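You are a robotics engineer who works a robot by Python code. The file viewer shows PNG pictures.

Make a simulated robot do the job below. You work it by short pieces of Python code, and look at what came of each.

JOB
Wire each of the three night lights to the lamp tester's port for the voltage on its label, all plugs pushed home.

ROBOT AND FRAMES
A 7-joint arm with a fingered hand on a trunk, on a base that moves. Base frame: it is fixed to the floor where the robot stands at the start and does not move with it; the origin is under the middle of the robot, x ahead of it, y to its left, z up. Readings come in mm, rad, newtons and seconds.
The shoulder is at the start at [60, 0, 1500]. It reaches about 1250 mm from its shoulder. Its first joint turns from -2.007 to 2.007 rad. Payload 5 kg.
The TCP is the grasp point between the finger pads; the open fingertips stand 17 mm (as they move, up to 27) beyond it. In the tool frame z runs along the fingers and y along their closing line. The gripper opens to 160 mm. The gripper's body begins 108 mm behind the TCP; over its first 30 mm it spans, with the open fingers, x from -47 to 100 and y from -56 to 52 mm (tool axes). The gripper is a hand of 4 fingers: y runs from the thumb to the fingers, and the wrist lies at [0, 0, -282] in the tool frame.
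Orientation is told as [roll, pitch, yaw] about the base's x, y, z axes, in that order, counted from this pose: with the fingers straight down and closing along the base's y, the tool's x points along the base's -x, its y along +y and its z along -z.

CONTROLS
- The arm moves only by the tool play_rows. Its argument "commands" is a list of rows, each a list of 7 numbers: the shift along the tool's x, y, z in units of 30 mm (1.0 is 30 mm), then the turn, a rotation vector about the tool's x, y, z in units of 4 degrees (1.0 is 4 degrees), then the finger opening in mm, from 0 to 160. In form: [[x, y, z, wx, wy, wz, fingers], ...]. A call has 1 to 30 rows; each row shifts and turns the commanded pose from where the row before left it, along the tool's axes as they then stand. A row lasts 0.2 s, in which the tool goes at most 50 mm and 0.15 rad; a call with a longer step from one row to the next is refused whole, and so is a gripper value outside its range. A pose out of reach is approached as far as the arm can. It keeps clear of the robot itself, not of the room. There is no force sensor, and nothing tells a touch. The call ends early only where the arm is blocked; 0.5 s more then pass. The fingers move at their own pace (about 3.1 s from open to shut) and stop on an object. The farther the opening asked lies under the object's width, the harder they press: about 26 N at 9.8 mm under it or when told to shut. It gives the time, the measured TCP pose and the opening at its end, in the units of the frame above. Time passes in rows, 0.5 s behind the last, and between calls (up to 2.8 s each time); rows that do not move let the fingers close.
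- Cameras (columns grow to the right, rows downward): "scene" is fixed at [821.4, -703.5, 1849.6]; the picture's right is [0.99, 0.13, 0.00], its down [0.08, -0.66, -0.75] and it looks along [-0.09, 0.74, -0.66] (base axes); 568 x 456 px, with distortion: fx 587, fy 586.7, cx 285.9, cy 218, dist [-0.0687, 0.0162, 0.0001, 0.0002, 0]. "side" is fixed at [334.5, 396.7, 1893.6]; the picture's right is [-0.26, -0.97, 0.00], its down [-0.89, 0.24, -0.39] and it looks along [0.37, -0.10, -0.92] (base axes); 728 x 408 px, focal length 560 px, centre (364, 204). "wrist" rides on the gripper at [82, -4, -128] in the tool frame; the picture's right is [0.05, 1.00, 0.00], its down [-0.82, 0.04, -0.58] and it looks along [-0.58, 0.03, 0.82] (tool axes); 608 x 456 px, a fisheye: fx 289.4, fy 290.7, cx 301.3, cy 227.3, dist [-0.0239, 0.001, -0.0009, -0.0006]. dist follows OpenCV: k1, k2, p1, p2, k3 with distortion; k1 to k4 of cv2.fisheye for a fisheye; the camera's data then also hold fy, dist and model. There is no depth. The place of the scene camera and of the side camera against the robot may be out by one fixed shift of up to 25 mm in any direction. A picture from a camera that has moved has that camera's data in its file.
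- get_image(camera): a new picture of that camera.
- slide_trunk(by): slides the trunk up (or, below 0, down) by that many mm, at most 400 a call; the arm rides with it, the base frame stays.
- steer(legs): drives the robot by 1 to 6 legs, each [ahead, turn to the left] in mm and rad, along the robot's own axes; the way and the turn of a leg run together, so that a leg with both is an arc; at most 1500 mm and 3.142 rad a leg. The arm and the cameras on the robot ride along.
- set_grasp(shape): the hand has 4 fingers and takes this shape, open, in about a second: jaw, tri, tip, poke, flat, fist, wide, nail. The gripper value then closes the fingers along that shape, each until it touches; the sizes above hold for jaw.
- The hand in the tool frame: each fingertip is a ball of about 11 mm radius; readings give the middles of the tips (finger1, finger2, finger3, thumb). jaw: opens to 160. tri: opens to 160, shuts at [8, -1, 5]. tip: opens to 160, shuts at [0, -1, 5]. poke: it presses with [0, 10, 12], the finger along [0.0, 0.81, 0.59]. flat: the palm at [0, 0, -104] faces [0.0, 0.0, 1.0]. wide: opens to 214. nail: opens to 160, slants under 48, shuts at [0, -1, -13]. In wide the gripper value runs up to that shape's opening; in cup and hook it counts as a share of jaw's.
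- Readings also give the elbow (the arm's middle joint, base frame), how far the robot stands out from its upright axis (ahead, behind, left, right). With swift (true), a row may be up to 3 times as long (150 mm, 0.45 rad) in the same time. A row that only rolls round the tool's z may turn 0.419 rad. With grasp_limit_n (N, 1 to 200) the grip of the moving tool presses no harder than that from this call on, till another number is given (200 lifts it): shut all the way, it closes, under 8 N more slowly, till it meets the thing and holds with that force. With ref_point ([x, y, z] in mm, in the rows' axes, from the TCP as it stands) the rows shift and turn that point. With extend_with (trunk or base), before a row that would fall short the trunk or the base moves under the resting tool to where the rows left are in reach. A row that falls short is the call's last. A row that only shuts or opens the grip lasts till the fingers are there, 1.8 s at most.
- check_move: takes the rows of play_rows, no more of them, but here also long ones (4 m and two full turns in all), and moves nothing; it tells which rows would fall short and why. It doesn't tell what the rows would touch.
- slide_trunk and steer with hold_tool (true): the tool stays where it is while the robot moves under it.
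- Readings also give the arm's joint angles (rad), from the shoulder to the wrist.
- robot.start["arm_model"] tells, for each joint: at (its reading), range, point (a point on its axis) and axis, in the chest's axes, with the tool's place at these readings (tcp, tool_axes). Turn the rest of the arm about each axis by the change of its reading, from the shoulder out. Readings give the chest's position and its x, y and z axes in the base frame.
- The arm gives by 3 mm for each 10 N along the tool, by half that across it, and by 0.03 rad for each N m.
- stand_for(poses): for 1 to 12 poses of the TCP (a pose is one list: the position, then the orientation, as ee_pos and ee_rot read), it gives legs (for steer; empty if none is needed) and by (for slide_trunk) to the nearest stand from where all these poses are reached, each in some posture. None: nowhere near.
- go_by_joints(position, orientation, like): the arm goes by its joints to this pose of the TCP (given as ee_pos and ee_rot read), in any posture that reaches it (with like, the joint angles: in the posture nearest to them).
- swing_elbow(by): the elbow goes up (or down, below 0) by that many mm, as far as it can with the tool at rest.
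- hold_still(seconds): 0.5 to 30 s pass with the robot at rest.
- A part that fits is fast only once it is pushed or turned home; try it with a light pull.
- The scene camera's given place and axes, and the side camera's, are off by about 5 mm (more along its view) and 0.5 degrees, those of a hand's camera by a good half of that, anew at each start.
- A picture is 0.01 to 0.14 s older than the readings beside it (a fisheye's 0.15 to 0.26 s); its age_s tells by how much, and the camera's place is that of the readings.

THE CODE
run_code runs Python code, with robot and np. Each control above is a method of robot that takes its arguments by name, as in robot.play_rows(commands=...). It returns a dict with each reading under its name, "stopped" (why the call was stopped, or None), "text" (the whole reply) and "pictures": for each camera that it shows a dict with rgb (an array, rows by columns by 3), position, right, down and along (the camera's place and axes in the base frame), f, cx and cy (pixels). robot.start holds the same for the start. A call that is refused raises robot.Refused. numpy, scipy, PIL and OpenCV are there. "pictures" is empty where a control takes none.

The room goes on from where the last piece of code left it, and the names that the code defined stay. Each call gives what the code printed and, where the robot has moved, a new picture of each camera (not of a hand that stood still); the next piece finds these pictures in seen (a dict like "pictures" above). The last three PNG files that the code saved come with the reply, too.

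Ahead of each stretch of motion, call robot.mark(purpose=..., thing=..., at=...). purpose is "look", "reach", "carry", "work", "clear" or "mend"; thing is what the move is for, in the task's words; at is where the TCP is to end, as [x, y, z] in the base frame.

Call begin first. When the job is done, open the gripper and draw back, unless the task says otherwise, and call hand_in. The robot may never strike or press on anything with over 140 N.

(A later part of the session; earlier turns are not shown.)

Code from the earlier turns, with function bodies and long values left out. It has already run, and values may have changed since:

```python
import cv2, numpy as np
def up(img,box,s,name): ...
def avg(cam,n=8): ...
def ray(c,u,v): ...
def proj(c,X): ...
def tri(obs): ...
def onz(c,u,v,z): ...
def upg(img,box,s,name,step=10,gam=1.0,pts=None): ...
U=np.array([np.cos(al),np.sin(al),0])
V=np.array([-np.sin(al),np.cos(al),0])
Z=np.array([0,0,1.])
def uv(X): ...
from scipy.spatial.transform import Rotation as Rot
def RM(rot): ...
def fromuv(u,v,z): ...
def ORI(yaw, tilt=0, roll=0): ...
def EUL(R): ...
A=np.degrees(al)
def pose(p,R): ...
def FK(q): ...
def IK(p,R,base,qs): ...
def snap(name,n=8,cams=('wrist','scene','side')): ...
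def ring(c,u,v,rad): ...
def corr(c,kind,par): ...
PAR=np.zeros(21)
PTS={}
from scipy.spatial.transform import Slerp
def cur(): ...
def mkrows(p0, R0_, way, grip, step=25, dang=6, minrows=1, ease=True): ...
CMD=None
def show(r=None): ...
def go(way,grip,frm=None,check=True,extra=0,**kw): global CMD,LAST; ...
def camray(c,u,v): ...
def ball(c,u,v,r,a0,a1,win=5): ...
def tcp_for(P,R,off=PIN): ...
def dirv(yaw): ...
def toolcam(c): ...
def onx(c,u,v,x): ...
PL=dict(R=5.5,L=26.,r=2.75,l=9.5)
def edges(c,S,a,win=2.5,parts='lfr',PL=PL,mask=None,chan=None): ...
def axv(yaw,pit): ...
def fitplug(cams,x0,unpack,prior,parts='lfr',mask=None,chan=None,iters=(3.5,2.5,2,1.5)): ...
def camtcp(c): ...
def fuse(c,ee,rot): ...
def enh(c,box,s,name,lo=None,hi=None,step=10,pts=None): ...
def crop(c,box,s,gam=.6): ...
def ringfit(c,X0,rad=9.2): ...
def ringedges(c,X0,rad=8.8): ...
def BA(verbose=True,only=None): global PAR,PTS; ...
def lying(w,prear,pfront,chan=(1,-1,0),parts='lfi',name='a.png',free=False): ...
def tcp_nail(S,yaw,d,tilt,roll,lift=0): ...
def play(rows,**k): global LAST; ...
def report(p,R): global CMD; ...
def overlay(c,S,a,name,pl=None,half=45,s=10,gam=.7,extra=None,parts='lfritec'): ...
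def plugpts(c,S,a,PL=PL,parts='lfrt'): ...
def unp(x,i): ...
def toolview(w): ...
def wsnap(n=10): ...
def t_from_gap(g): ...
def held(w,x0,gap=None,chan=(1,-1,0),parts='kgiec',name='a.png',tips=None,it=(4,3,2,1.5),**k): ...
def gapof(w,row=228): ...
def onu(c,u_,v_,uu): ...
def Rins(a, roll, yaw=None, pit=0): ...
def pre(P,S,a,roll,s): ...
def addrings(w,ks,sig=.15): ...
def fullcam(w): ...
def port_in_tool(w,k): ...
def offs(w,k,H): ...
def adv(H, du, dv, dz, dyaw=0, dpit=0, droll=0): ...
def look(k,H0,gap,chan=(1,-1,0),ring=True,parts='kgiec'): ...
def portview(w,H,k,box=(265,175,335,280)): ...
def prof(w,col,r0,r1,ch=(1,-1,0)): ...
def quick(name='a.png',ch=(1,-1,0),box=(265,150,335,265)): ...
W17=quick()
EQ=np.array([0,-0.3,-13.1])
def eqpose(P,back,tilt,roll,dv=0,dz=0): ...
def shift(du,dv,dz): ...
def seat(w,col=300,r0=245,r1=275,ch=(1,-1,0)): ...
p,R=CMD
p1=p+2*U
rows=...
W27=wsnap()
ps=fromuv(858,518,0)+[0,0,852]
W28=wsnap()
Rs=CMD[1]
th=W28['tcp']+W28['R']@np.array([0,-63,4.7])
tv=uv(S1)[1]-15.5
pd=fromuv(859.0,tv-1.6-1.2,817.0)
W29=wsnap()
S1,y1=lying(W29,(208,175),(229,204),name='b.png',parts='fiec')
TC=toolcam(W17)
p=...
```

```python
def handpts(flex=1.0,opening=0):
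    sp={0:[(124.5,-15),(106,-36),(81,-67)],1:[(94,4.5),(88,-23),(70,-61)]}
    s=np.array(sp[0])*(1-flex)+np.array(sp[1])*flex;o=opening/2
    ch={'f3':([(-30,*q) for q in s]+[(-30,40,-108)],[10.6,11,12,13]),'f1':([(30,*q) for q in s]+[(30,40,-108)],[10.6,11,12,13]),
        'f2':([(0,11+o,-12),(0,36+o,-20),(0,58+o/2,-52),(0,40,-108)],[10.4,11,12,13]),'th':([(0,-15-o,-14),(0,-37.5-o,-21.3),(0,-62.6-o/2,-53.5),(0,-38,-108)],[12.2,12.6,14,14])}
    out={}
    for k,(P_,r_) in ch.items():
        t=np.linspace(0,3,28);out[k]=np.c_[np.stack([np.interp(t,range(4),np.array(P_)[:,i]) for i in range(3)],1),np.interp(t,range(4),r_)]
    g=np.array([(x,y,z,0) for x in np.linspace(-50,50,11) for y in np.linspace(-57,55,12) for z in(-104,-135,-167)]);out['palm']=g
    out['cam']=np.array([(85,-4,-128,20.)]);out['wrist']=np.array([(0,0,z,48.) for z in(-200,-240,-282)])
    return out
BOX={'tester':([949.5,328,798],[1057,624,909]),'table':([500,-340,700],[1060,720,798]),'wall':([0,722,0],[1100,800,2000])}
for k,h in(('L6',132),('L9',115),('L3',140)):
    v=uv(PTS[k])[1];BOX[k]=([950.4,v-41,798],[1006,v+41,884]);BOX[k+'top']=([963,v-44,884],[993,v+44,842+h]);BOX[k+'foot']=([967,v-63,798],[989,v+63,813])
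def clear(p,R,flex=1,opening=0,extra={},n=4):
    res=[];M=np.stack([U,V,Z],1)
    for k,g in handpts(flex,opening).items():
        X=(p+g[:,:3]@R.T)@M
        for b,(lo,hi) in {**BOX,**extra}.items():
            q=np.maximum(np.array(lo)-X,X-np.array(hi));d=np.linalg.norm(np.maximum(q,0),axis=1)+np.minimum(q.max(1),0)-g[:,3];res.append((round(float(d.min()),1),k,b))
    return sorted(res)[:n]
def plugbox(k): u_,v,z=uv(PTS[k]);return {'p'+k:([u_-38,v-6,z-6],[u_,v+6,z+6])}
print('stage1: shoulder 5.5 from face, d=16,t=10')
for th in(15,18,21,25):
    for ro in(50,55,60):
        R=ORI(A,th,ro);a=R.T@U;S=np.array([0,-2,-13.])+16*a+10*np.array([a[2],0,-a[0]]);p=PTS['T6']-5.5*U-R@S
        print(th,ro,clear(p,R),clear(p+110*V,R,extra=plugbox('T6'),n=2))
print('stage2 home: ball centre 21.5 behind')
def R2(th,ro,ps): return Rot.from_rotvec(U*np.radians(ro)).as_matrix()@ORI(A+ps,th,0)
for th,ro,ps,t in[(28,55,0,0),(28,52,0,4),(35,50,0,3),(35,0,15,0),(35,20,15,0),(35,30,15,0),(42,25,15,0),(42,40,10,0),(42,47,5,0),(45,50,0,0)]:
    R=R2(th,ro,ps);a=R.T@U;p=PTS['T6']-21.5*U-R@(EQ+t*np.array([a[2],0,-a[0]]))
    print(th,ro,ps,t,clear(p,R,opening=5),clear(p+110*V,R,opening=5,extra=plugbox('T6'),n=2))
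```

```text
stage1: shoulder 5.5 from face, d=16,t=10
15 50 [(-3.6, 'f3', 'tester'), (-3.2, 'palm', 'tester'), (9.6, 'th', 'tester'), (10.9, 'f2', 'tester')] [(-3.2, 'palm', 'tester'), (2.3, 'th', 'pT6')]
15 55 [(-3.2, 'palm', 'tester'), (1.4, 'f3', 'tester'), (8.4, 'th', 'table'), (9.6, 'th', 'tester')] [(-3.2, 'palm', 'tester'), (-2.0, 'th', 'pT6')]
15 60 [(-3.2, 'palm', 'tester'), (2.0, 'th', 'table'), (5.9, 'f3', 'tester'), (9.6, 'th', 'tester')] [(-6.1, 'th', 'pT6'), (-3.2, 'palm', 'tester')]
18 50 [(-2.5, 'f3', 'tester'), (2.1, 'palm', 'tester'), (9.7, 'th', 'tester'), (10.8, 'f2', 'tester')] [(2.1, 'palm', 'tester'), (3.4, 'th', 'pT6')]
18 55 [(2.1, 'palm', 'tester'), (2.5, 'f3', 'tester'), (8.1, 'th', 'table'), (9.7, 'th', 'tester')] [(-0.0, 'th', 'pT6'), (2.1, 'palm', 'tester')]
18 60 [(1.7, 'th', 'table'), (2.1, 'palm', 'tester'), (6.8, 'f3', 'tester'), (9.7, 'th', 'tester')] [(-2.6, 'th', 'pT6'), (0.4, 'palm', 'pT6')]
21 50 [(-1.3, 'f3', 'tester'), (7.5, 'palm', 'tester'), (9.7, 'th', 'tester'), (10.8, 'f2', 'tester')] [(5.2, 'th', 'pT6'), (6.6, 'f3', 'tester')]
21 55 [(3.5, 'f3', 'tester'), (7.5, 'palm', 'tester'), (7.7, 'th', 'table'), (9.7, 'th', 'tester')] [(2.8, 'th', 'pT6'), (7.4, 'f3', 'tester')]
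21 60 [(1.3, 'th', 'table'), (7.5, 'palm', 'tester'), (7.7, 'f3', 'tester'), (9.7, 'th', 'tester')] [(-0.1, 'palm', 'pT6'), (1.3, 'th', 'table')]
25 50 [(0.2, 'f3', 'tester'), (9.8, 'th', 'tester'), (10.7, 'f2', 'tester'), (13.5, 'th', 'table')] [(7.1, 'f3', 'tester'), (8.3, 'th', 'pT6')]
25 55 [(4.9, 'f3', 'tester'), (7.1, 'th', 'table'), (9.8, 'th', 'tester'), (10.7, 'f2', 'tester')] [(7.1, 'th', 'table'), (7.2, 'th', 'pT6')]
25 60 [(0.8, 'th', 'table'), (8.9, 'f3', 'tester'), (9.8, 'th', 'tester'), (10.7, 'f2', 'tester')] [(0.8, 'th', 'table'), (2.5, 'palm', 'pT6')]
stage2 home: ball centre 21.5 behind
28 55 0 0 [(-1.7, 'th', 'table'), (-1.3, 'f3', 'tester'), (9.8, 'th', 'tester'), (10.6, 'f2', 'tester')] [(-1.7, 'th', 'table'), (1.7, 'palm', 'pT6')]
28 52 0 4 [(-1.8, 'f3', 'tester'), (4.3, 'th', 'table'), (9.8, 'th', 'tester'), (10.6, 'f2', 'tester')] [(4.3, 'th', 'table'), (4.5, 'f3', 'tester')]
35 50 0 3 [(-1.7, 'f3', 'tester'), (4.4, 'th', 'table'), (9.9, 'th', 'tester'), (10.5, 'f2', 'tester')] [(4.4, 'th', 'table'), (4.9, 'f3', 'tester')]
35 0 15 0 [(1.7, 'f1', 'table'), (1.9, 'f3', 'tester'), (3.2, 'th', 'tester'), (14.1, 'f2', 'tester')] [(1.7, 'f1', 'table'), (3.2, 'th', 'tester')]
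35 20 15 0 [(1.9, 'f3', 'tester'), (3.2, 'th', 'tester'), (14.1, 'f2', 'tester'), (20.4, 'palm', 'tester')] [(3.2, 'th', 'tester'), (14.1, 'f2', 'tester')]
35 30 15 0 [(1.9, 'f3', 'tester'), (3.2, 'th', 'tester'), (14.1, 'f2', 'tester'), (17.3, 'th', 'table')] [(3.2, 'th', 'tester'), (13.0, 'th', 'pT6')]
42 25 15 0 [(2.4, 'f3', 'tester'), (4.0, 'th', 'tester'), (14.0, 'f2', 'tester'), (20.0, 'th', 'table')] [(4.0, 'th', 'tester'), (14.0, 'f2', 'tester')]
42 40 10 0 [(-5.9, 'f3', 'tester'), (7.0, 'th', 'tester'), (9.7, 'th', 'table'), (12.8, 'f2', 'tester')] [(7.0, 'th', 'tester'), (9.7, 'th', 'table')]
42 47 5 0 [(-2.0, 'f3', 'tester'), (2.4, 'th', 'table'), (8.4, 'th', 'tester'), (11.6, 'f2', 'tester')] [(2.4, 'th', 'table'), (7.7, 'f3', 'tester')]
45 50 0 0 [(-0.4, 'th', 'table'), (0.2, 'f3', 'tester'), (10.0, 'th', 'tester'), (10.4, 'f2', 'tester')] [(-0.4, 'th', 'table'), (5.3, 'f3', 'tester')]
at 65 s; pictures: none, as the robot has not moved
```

```python
TZ=797.6
for yw in(120.6,115,110):
    for th,ro in((26,8),(26,6),(24,6)):
        p,R=tcp_nail(S1,yw,20.5,th,ro);print(yw,th,ro,uv(p),clear(p,R,flex=.4,opening=18,n=5))
```

```text
120.6 26 8 [848.3 515.6 803.3] [(-0.7, 'palm', 'tester'), (2.2, 'th', 'table'), (3.7, 'f1', 'table'), (8.3, 'f2', 'table'), (10.5, 'th', 'tester')]
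120.6 26 6 [848.4 515.7 802.7] [(-0.8, 'f1', 'table'), (2.2, 'palm', 'tester'), (2.5, 'th', 'table'), (7.1, 'f2', 'table'), (11.7, 'th', 'tester')]
120.6 24 6 [848.5 515.3 802.6] [(0.1, 'f1', 'table'), (2.6, 'th', 'table'), (2.9, 'palm', 'tester'), (7.2, 'f2', 'table'), (12.0, 'th', 'tester')]
115 26 8 [846.9 515.3 803.3] [(2.2, 'th', 'table'), (3.7, 'f1', 'table'), (8.3, 'f2', 'table'), (8.3, 'palm', 'tester'), (11.9, 'th', 'tester')]
115 26 6 [847.  515.4 802.7] [(-0.8, 'f1', 'table'), (2.5, 'th', 'table'), (7.1, 'f2', 'table'), (11.3, 'palm', 'tester'), (13.2, 'th', 'tester')]
115 24 6 [847.1 515.  802.6] [(0.1, 'f1', 'table'), (2.6, 'th', 'table'), (7.2, 'f2', 'table'), (11.8, 'palm', 'tester'), (13.4, 'th', 'tester')]
110 26 8 [845.6 515.2 803.3] [(2.2, 'th', 'table'), (3.7, 'f1', 'table'), (8.3, 'f2', 'table'), (13.9, 'th', 'tester'), (17.2, 'palm', 'tester')]
110 26 6 [845.7 515.2 802.7] [(-0.8, 'f1', 'table'), (2.5, 'th', 'table'), (7.1, 'f2', 'table'), (15.2, 'th', 'tester'), (20.3, 'palm', 'tester')]
110 24 6 [845.7 514.8 802.6] [(0.1, 'f1', 'table'), (2.6, 'th', 'table'), (7.2, 'f2', 'table'), (15.3, 'th', 'tester'), (20.4, 'palm', 'tester')]
at 65 s; pictures: none, as the robot has not moved
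```

```python
G=S1-20.5*dirv(y1)
p,R=tcp_nail(G+22*dirv(115),115,22+1.5,26,7)
robot.mark(purpose="reach",thing="other plug of the red cable",at=[float(v) for v in p.round()])
p0,Ra=CMD;pa=p0+[0,0,22]+3*U
rows=mkrows(p0,Ra,[(pa,Ra)],100,step=12,ease=False)+mkrows(pa,Ra,[(p+[0,0,33],R)],22,minrows=8)+mkrows(p+[0,0,33],R,[(p-[0,0,1.6],R)],22,step=8)
play(rows);report(p-[0,0,1.6],R)
def pinchcheck(w,pr,pf,chan=(1,-1,0),parts='lfiec'):
    S,y=lying(w,pr,pf,name='b.png',chan=chan,parts=parts)
    t=np.array(w['tips']);b=w['tcp']+w['R']@((t[1]+t[3])/2+[0,.9,0]);n=w['tcp']+w['R']@np.array([0,-1,-3.])
    print('d',round((S-b)@dirv(y),1),'lat',round((S-n)@dirv(y+90),1),'ball z',b[2].round(1),'yaw',round(y,1));return S,y
W30=wsnap();enh(W30,(210,140,400,280),5,'a.png')
```

```text
err [2.  0.5 2. ] [-0.09 -0.41 -0.1 ]
t 68.2 stop None pos [744.7, 659.5, 803.4] uv [851.3 514.7 803.4] rot [  7.39 -25.55 111.67] w 22.6 tips [[29.5, 124.4, -15.0], [-0.2, 21.4, -11.1], [-30.2, 117.0, -7.9], [-0.5, -22.8, -15.2]] q [0.85, 1.4, 0.761, 1.408, -0.529, 0.642, -2.73] elbow [695.2, 233.3, 1355.6] chest z 1300.1
at 68 s; pictures: scene, wrist, side, a.png
```

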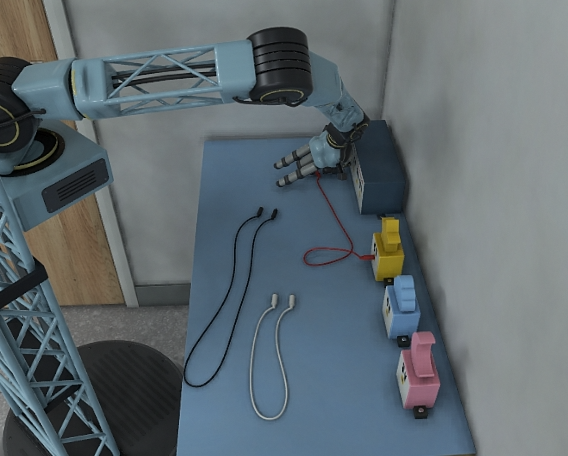

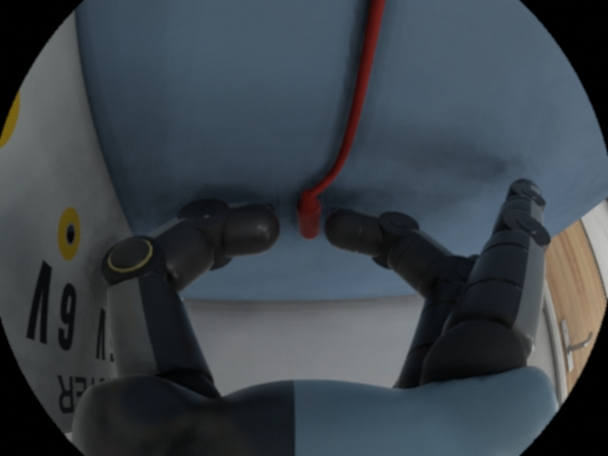

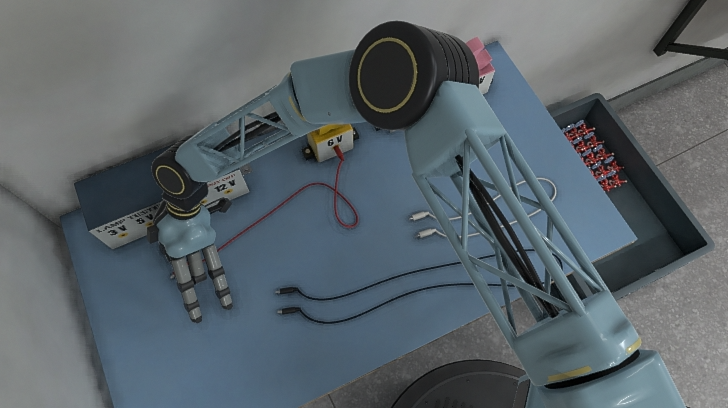

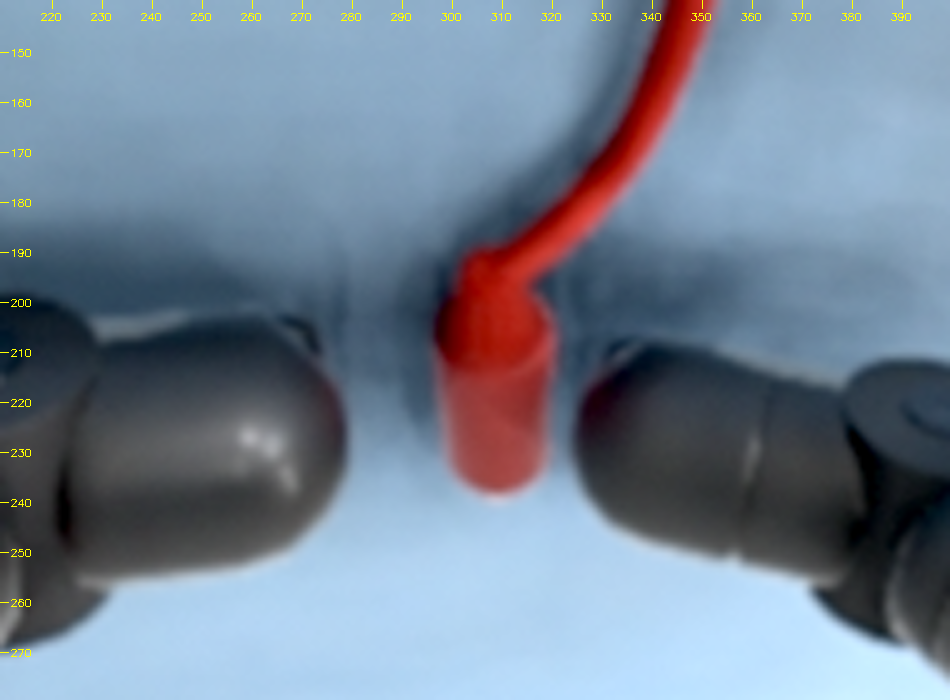

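```python
S1b,y1b=pinchcheck(W30,(308.5,205),(309,229))
```

```text
shoulder [731.77 674.8  119.43   5.95  26.27] sd [0.14 0.19 0.32 0.05 0.3 ] rms 1.11 uv [841.3 532.  803.9]
d 23.8 lat 5.5 ball z 815.5 yaw 119.4
at 68 s; pictures: b.png
```

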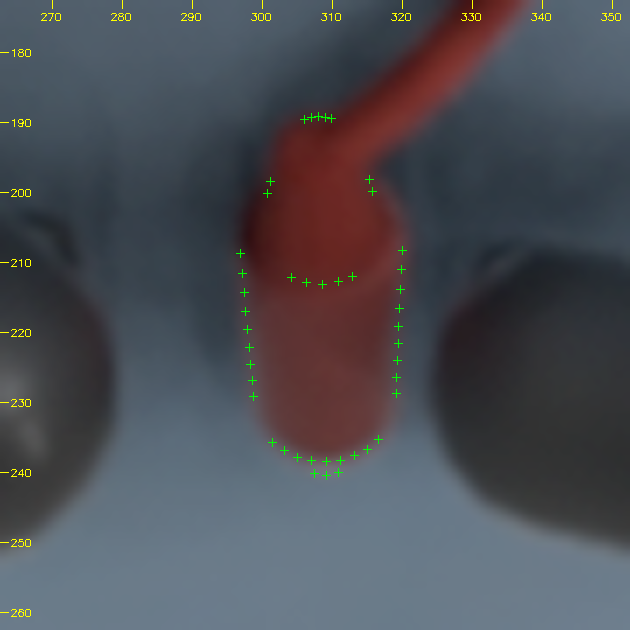

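```python
p,R=CMD
go([(p+3.5*dirv(205)+1.5*dirv(115)-[0,0,.3],R)],22,check=False,ease=False)
play([[0,0,0,0,0,0,0]]*2,grasp_limit_n=5);show()
W31=wsnap();enh(W31,(230,160,380,280),6,'a.png')
robot.mark(purpose="carry",thing="other plug of the red cable to the tester's 6 V port",at=[828,640,838])
p,R=CMD
go([(p+np.array([0,0,40.]),R)],0,step=8,check=False,ease=False)
W32=wsnap();enh(W32,(230,160,380,280),6,'b.png')
for w in(W31,W32): a_,b_=prof(w,300,160,195),prof(w,298,228,250);print(a_,b_,round(b_-a_,2))
```

```text
1 rows; err [2.8 1.3 2. ] [-0.05 -0.51 -0.26]
t 69.0 stop None pos [741.7, 660.1, 803.1] uv [848.4 515.8 803.1] rot [  7.28 -25.55 111.55] w 22.4 tips [[29.5, 124.4, -15.0], [-0.2, 21.4, -11.1], [-30.0, 117.8, -9.6], [-0.7, -24.0, -13.2]] q [0.85, 1.395, 0.757, 1.421, -0.531, 0.632, -2.724] elbow [696.3, 234.7, 1358.3] chest z 1300.0
t 71.0 stop None pos [740.3, 659.6, 803.4] uv [847.  515.5 803.4] rot [  7.85 -25.55 111.38] w 4.4 tips [[30.7, 113.8, -5.8], [0.0, 11.3, -11.9], [-29.8, 105.1, -0.9], [0.2, -17.3, -14.3]] q [0.85, 1.396, 0.759, 1.415, -0.529, 0.641, -2.724] elbow [691.5, 233.3, 1356.9] chest z 1300.0
5 rows; err [-1.8 -0.   0.5] [-0.14  0.01 -0.13]
t 72.5 stop None pos [737.1, 658.8, 841.6] uv [843.7 515.3 841.6] rot [  7.85 -25.67 111.44] w 3.5 tips [[30.7, 113.8, -5.8], [0.3, 10.7, -10.2], [-29.4, 109.5, -4.4], [0.2, -17.3, -14.3]] q [0.866, 1.337, 0.778, 1.463, -0.515, 0.654, -2.704] elbow [685.6, 225.2, 1384.0] chest z 1300.0
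187.92 239.12 51.2
182.31 238.85 56.54
at 72 s; pictures: scene, wrist, side, a.png, b.png
```

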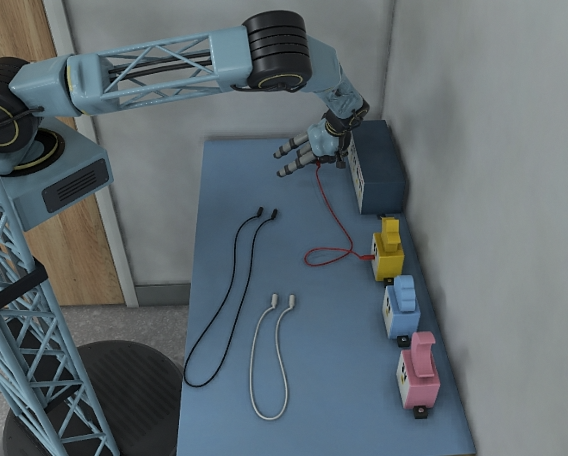

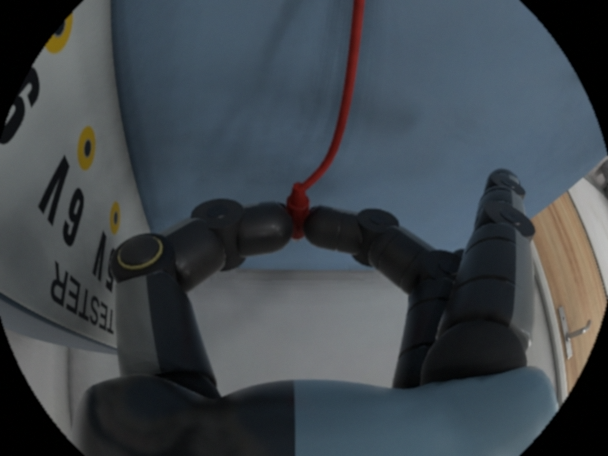

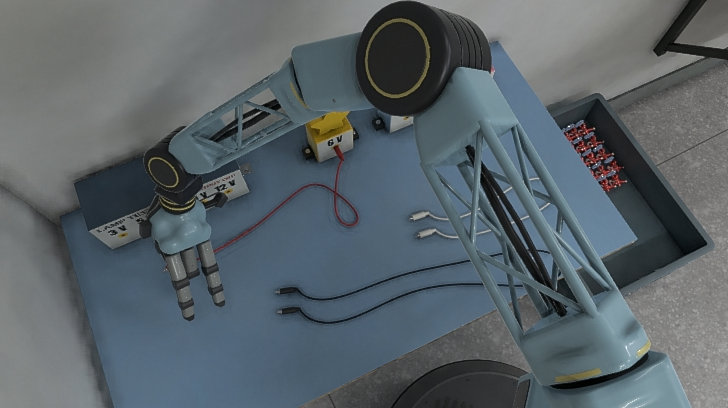

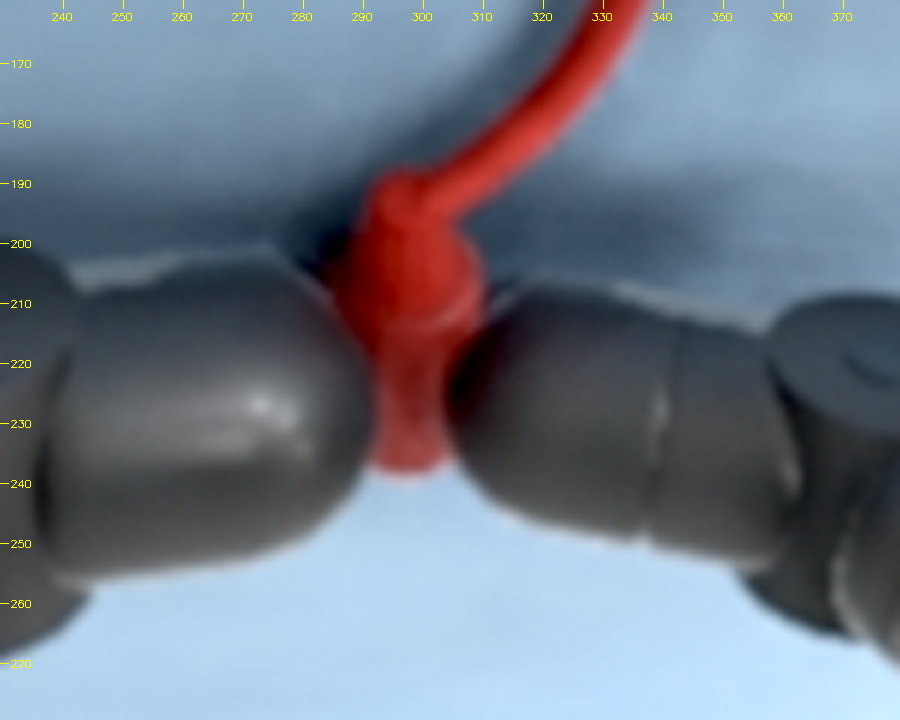

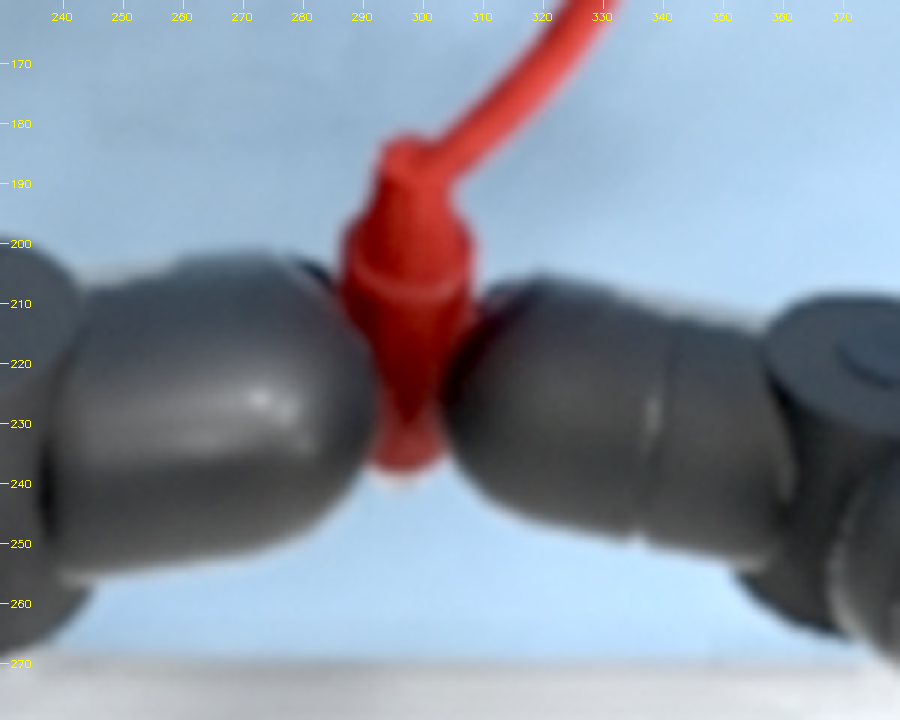

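```python
PL.update(l=9.2)
H31=held(W31,np.r_[-15,-1.5,4,25,0],5.6,name=None);H32=held(W32,np.r_[-14,-1.5,2.5,19,0],5.1,name='a.png')
x,S,a=H32
def pre(P,S,a,roll,s,pit=0):
    R=Rins(a,roll);R=Rot.from_rotvec(-R[:,1]*np.radians(pit)).as_matrix()@R
    return np.array(P)-s*U-R@(S+a*PL['l']),R
p,R=pre(PTS['T6'],S,a,55,22);print(uv(p),clear(p,R,.4),clear(p+26*U,R,1))
def wayclear(way,start=None,flex=.4,opening=0,extra={}):
    pts=[start or CMD]+way;best=[]
    for (p0,Ra),(p1,Rb) in zip(pts[:-1],pts[1:]):
        sl=Slerp([0,1],Rot.from_matrix([Ra,Rb]));best.append(min(clear(p0+(p1-p0)*t,sl(t).as_matrix(),flex,opening,extra,1)[0] for t in np.linspace(0,1,8)))
    return best
way=[(fromuv(825,500,870),ORI(85,23,14)),(fromuv(835,480,875),ORI(35,20,40)),(p-22*U+[0,0,8],R),(p,R)]
print(wayclear(way));rows=mkrows(*CMD,way,0,step=25,dang=7.5);print(len(rows),robot.check_move(commands=rows)['text'])
```

```text
held [-13.56  -1.18   3.81  25.36   1.55] sd [0.11 0.2  0.11 0.23 0.47] rms 1.23 d 19.6 t 9.4 tip [-21.9  -0.9   7.7] n 25
held [-12.96  -1.92   2.79  19.37   0.06] sd [0.1  0.24 0.1  0.28 0.49] rms 1.03 d 17.5 t 9.8 tip [-21.6  -1.9   5.8] n 23
[905.1 478.3 842.5] [(8.2, 'th', 'table'), (29.0, 'f3', 'tester'), (31.7, 'palm', 'tester'), (36.9, 'th', 'tester')] [(3.2, 'f3', 'tester'), (5.7, 'palm', 'tester'), (8.2, 'th', 'table'), (10.9, 'th', 'tester')]
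[(18.0, 'palm', 'tester'), (46.0, 'th', 'tester'), (16.2, 'th', 'table'), (8.2, 'th', 'table')]
19 every row is in reach
fingertips at the last pose, as now bent (base frame): [[762.0, 697.0, 933.0], [801.0, 631.0, 857.0], [821.0, 690.0, 940.0], [803.0, 613.0, 836.0]]
at 72 s; pictures: scene, wrist, side, a.png
```

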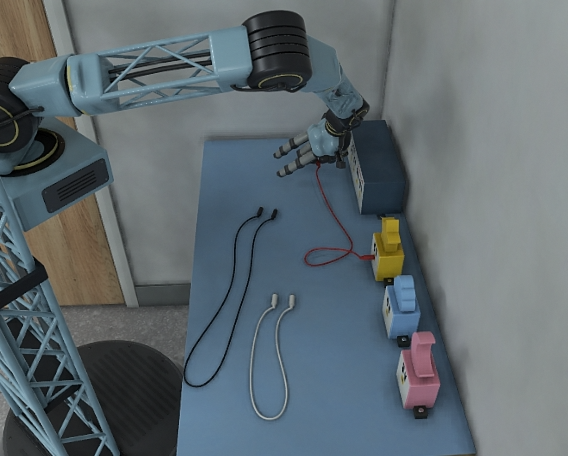

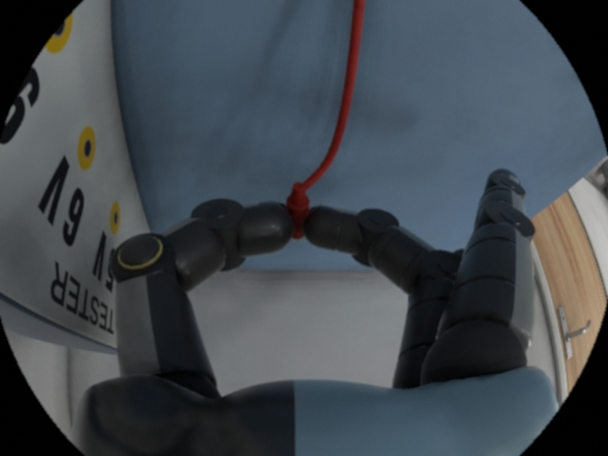

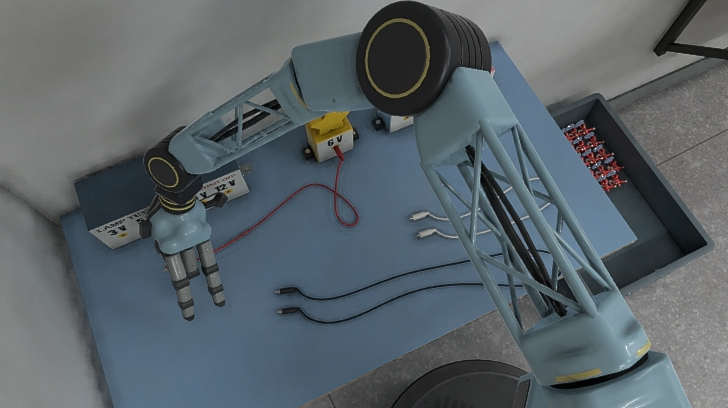

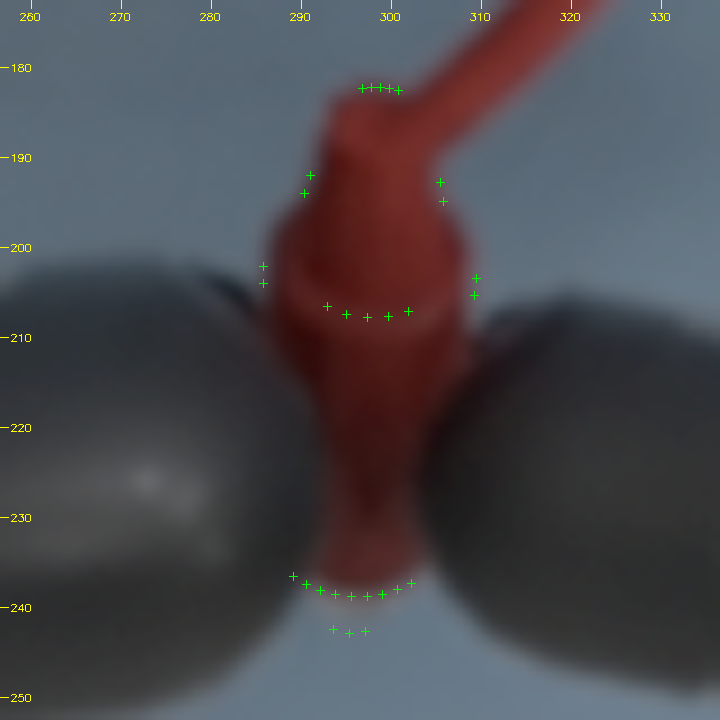

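```python
play(rows);report(p,R)
W33=wsnap(12);enh(W33,(230,160,380,320),6,'a.png')
H33=held(W33,H32[0],4.9,name='b.png')
```

```text
err [-0.2  1.  -0.2] [ 0.03  0.14 -0.  ]
t 76.8 stop None pos [804.0, 634.4, 842.3] uv [905.1 479.3 842.3] rot [ 56.55 -10.77  -5.73] w 2.3 tips [[29.5, 108.3, -2.0], [0.3, 10.7, -10.2], [-29.8, 108.4, -1.8], [0.2, -17.3, -14.3]] q [1.295, 1.634, 0.99, 1.758, -0.03, -0.143, -1.871] elbow [688.4, 18.6, 1245.5] chest z 1300.0
held [-12.55  -1.94   1.88  16.37  -0.39] sd [0.1  0.24 0.1  0.3  0.52] rms 0.92 d 16.3 t 9.9 tip [-21.4  -2.    4.5] n 20
at 77 s; pictures: scene, wrist, side, a.png, b.png
```

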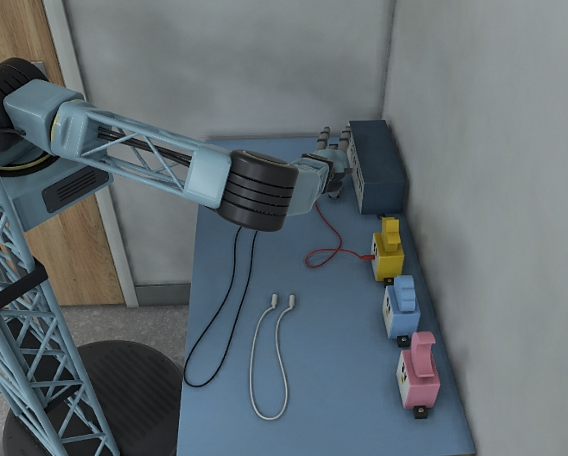

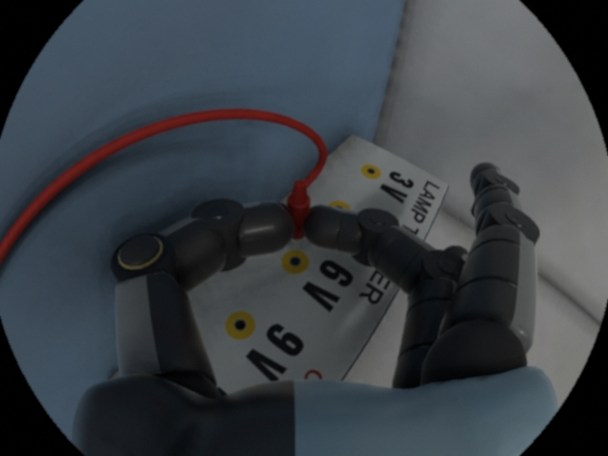

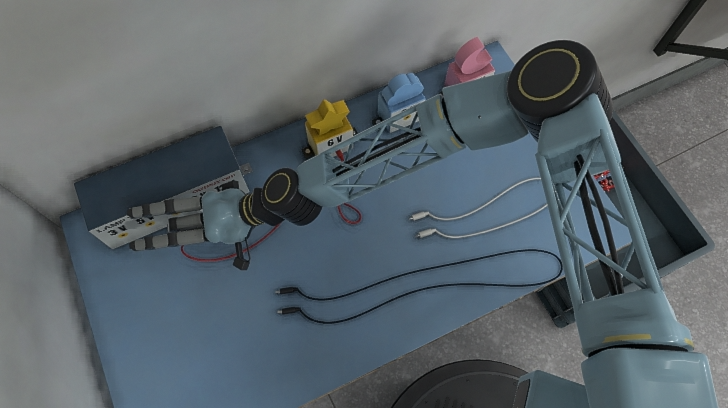

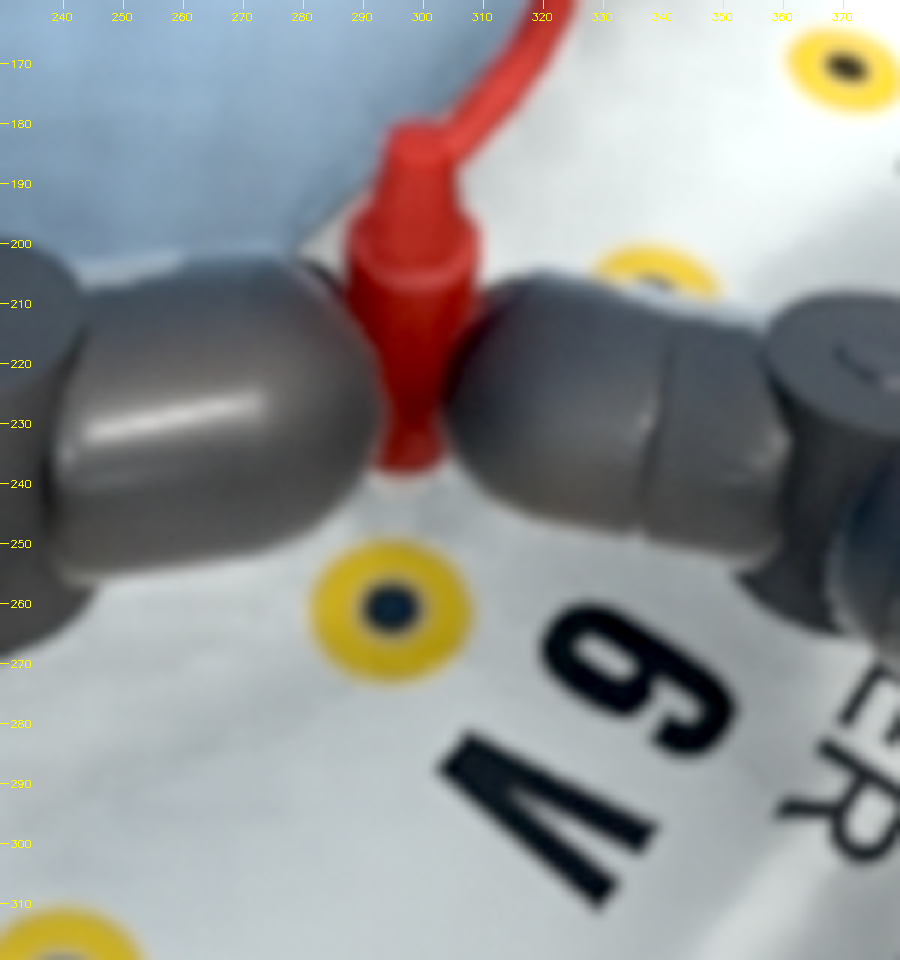

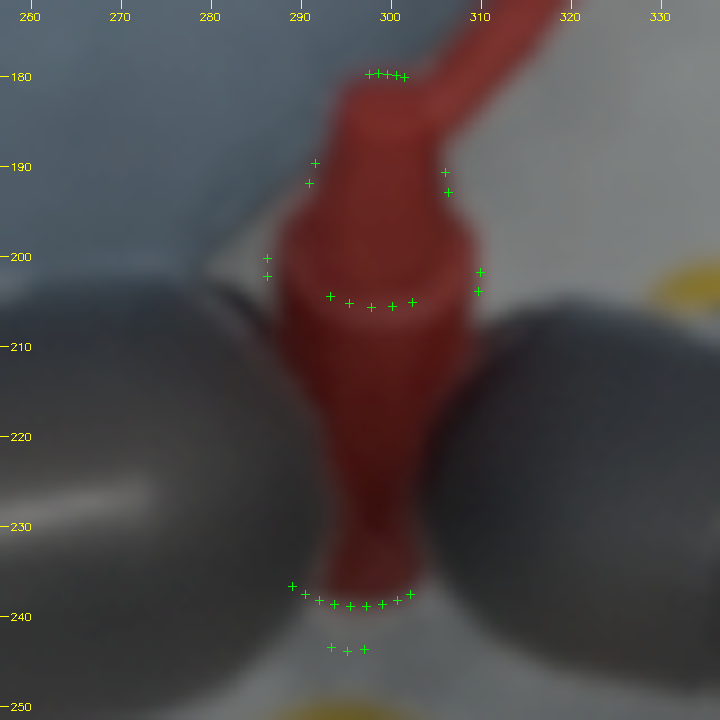

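```python
addrings(W33,['T6','T9','T3']);BA(only=['T6'])
d=offs(W33,'T6',H33)
```

```text
T6 [294.7  261.31] [-1.32  1.22  8.67]
T9 [239.72 324.69] [-0.7   1.24  8.68]
T3 [370.53 171.09] [-2.66  1.1   8.48]
par [ 0.35  0.01 -3.    0.   -0.15  0.03] sd [0.33 0.33 0.49 0.07 0.07 0.06] cost 51.0 89
T6 [848.5 638.5 842.3] [949.6 475.3 842.3] [0.5 0.6 0.5]
[]
port - tip (u,v,z): [23.14 -1.02  0.73]  plug yaw err -2.8 pitch 1.2
at 77 s; pictures: none, as the robot has not moved
```

```python
robot.mark(purpose="work",thing="other plug of the red cable into the tester's 6 V port",at=[836,641,843])
go([adv(H33,19,-1.0,0.7,0.7,-0.3)],0,step=6,check=False,extra=1,grasp_limit_n=15)
W34=wsnap(12);enh(W34,(265,160,335,270),8,'a.png')
H34=held(W34,H33[0],4.2,name=None)
addrings(W34,['T9','T3']);p_,x_=ringedges(corr(W34,'wrist',PAR),PTS['T6']);print(p_,x_)
BA(only=['T6']);print(proj(fullcam(W34),PTS['T6']));d=offs(W34,'T6',H34);print(clear(W34['tcp'],W34['R'],1))
enh(W34,(275,222,320,267),18,'b.png')
```

```text
5 rows; err [-1.1  1.6  0. ] [ 0.07 -0.27 -0.3 ]
t 78.2 stop None pos [822.0, 637.2, 843.4] uv [923.3 478.8 843.4] rot [ 56.55 -10.89  -5.33] w 2.2 tips [[29.6, 94.1, 5.7], [0.3, 10.7, -10.2], [-29.7, 95.1, 3.8], [0.2, -17.3, -14.3]] q [1.283, 1.63, 0.991, 1.709, -0.031, -0.094, -1.864] elbow [690.5, 25.0, 1249.6] chest z 1300.0
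held [-12.88  -2.76   2.2   15.42  -2.07] sd [0.11 0.27 0.12 0.38 0.64] rms 1.59 d 16.5 t 10.4 tip [-21.7  -3.1   4.6] n 24
T9 [235.44 310.63] [0.47 1.07 8.83]
T3 [375.13 153.35] [0.73 0.96 8.6 ]
[296.2746287 244.7239531] [-0.62889859  1.93750787  7.5889211 ]
par [ 0.26  0.07 -3.08 -0.   -0.14  0.04] sd [0.32 0.32 0.45 0.07 0.07 0.06] cost 52.3 91
T6 [848.5 638.5 842.5] [949.6 475.3 842.5] [0.4 0.5 0.5]
[]
[296.18893422 242.67922938]
port - tip (u,v,z): [3.68 1.59 0.61]  plug yaw err -4.1 pitch 0.5
[(4.4, 'f3', 'tester'), (9.3, 'th', 'table'), (12.3, 'palm', 'tester'), (18.1, 'th', 'tester')]
at 78 s; pictures: scene, wrist, side, a.png, b.png
```

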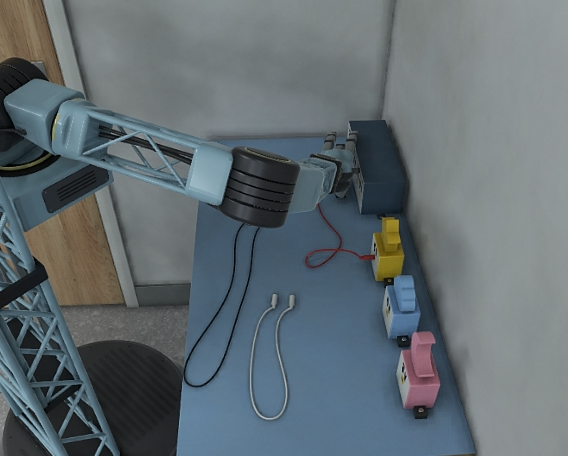

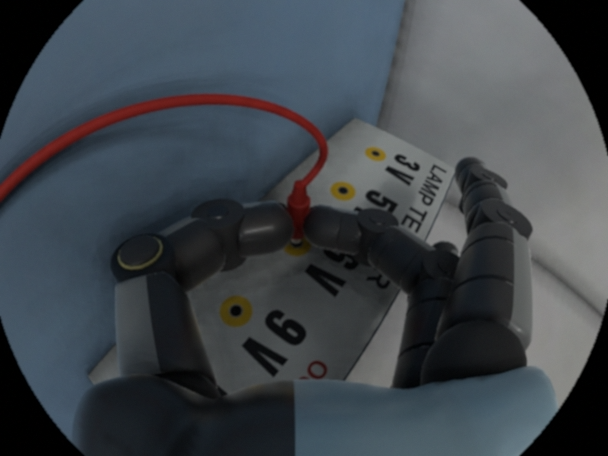

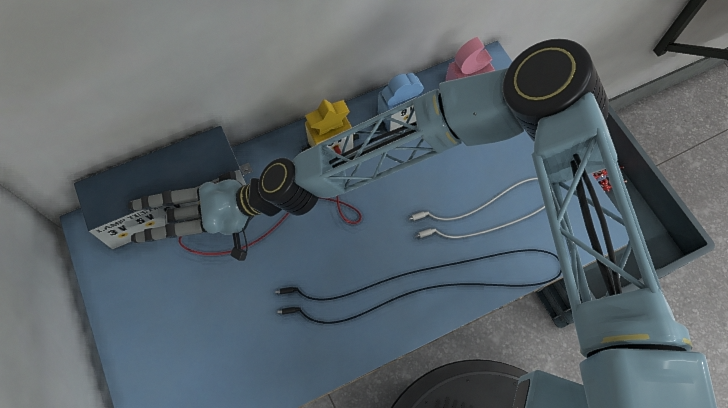

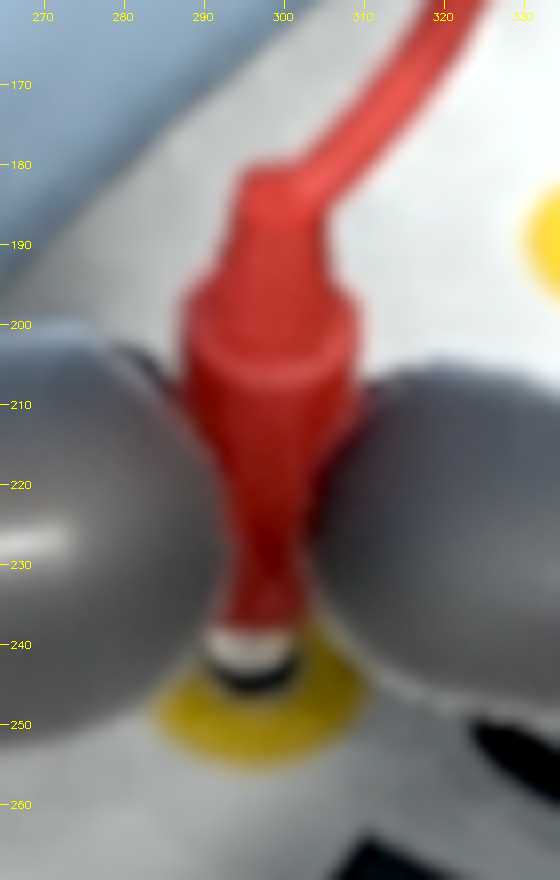

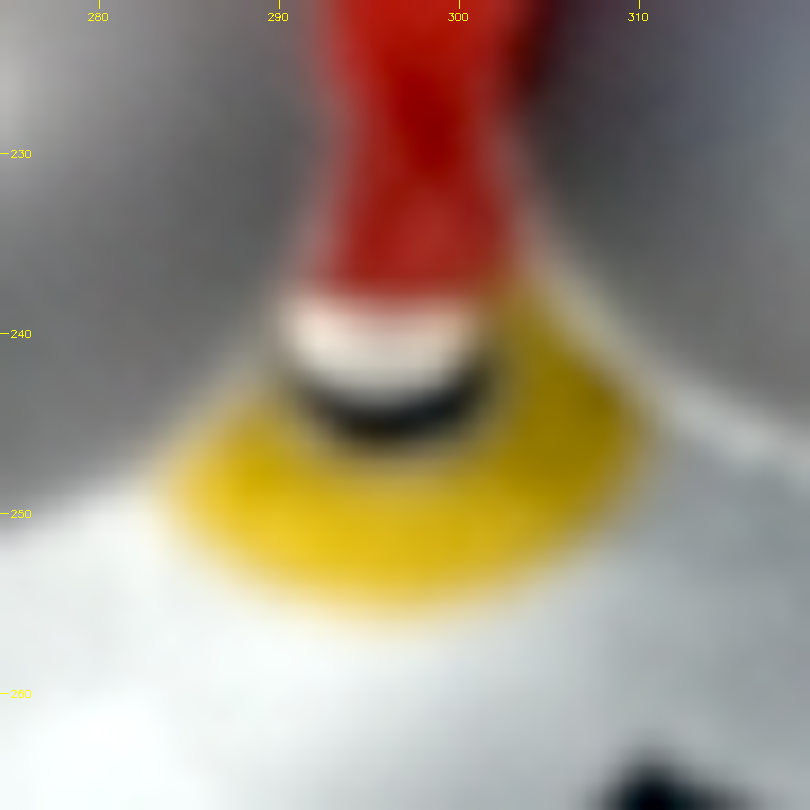

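```python
def hshift(du,left,up):
    R=CMD[1];l=R[:,1]-(R[:,1]@U)*U;l/=np.linalg.norm(l);u_=np.cross(U,l);return CMD[0]+du*U+left*l+up*u_,R
go([hshift(4.4,0.3,-1.65),hshift(10.2,0.3,-1.65)],0,step=1.6,check=False,ease=False)
W35=quick(box=(265,155,335,265));print(seat(W35,296,228,262))
```

```text
7 rows; err [-1.9  1.1 -0.6] [ 0.08 -0.21 -0.3 ]
t 80.1 stop None pos [830.9, 640.0, 842.1] uv [932.5 480.  842.1] rot [ 56.55 -10.83  -5.33] w 2.0 tips [[29.6, 94.1, 5.7], [-0.2, 9.7, -11.0], [-30.1, 93.6, 3.7], [0.2, -17.3, -14.3]] q [1.271, 1.63, 0.991, 1.681, -0.031, -0.077, -1.857] elbow [688.6, 32.2, 1246.9] chest z 1300.0
rear 174.4 front 235.89 61.49
(np.float64(242.88), np.float64(250.36), np.float64(7.48))
at 80 s; pictures: scene, wrist, side, a.png
```

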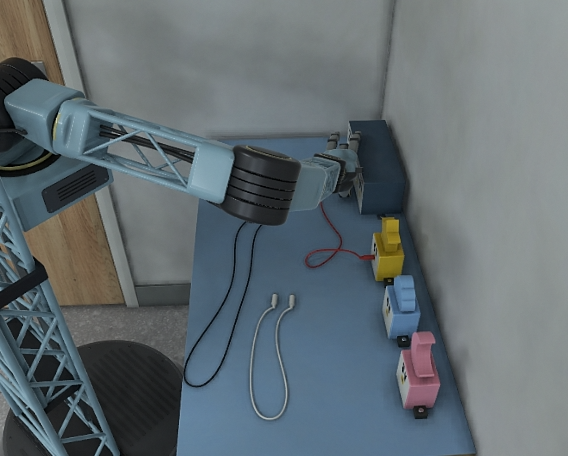

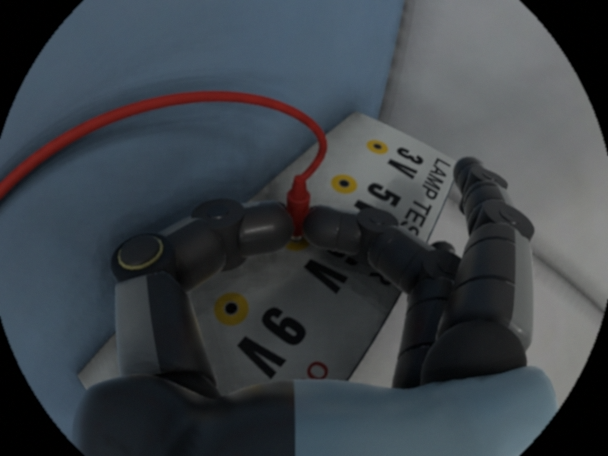

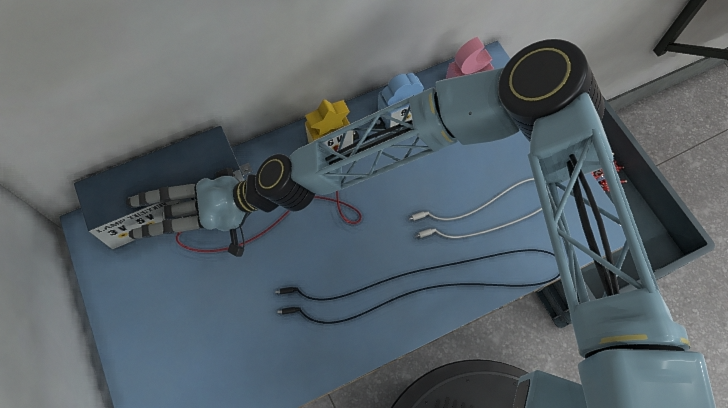

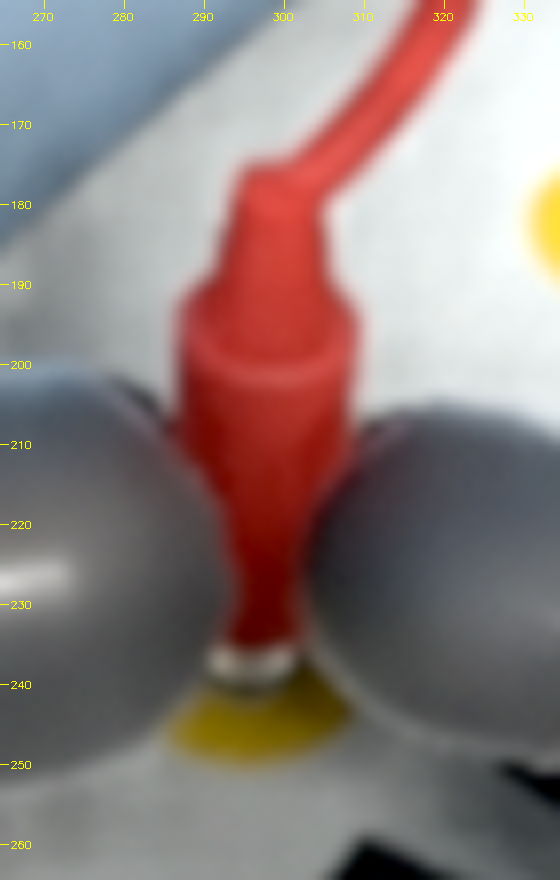

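```python
go([hshift(0.3,0,1.8),hshift(2.0,0,1.8)],0,step=1,check=False,ease=False)
W36=quick(box=(265,155,335,265));print(seat(W36,296,228,262));print(clear(W36['tcp'],W36['R'],1))
```

```text
4 rows; err [-3.   1.3 -0.8] [ 0.08 -0.21 -0.3 ]
t 81.0 stop None pos [832.1, 639.1, 842.9] uv [933.6 478.9 842.9] rot [ 56.55 -10.83  -5.33] w 1.8 tips [[29.6, 94.1, 5.7], [-0.2, 9.7, -11.0], [-30.1, 93.6, 3.7], [0.2, -17.3, -14.3]] q [1.274, 1.627, 0.991, 1.681, -0.031, -0.073, -1.855] elbow [687.1, 32.3, 1250.4] chest z 1300.0
rear 176.13 front 234.22 58.09
(np.float64(239.09), np.float64(246.76), np.float64(7.67))
[(1.5, 'palm', 'tester'), (3.8, 'f3', 'tester'), (7.4, 'th', 'tester'), (8.6, 'f2', 'tester')]
at 81 s; pictures: scene, wrist, side, a.png
```

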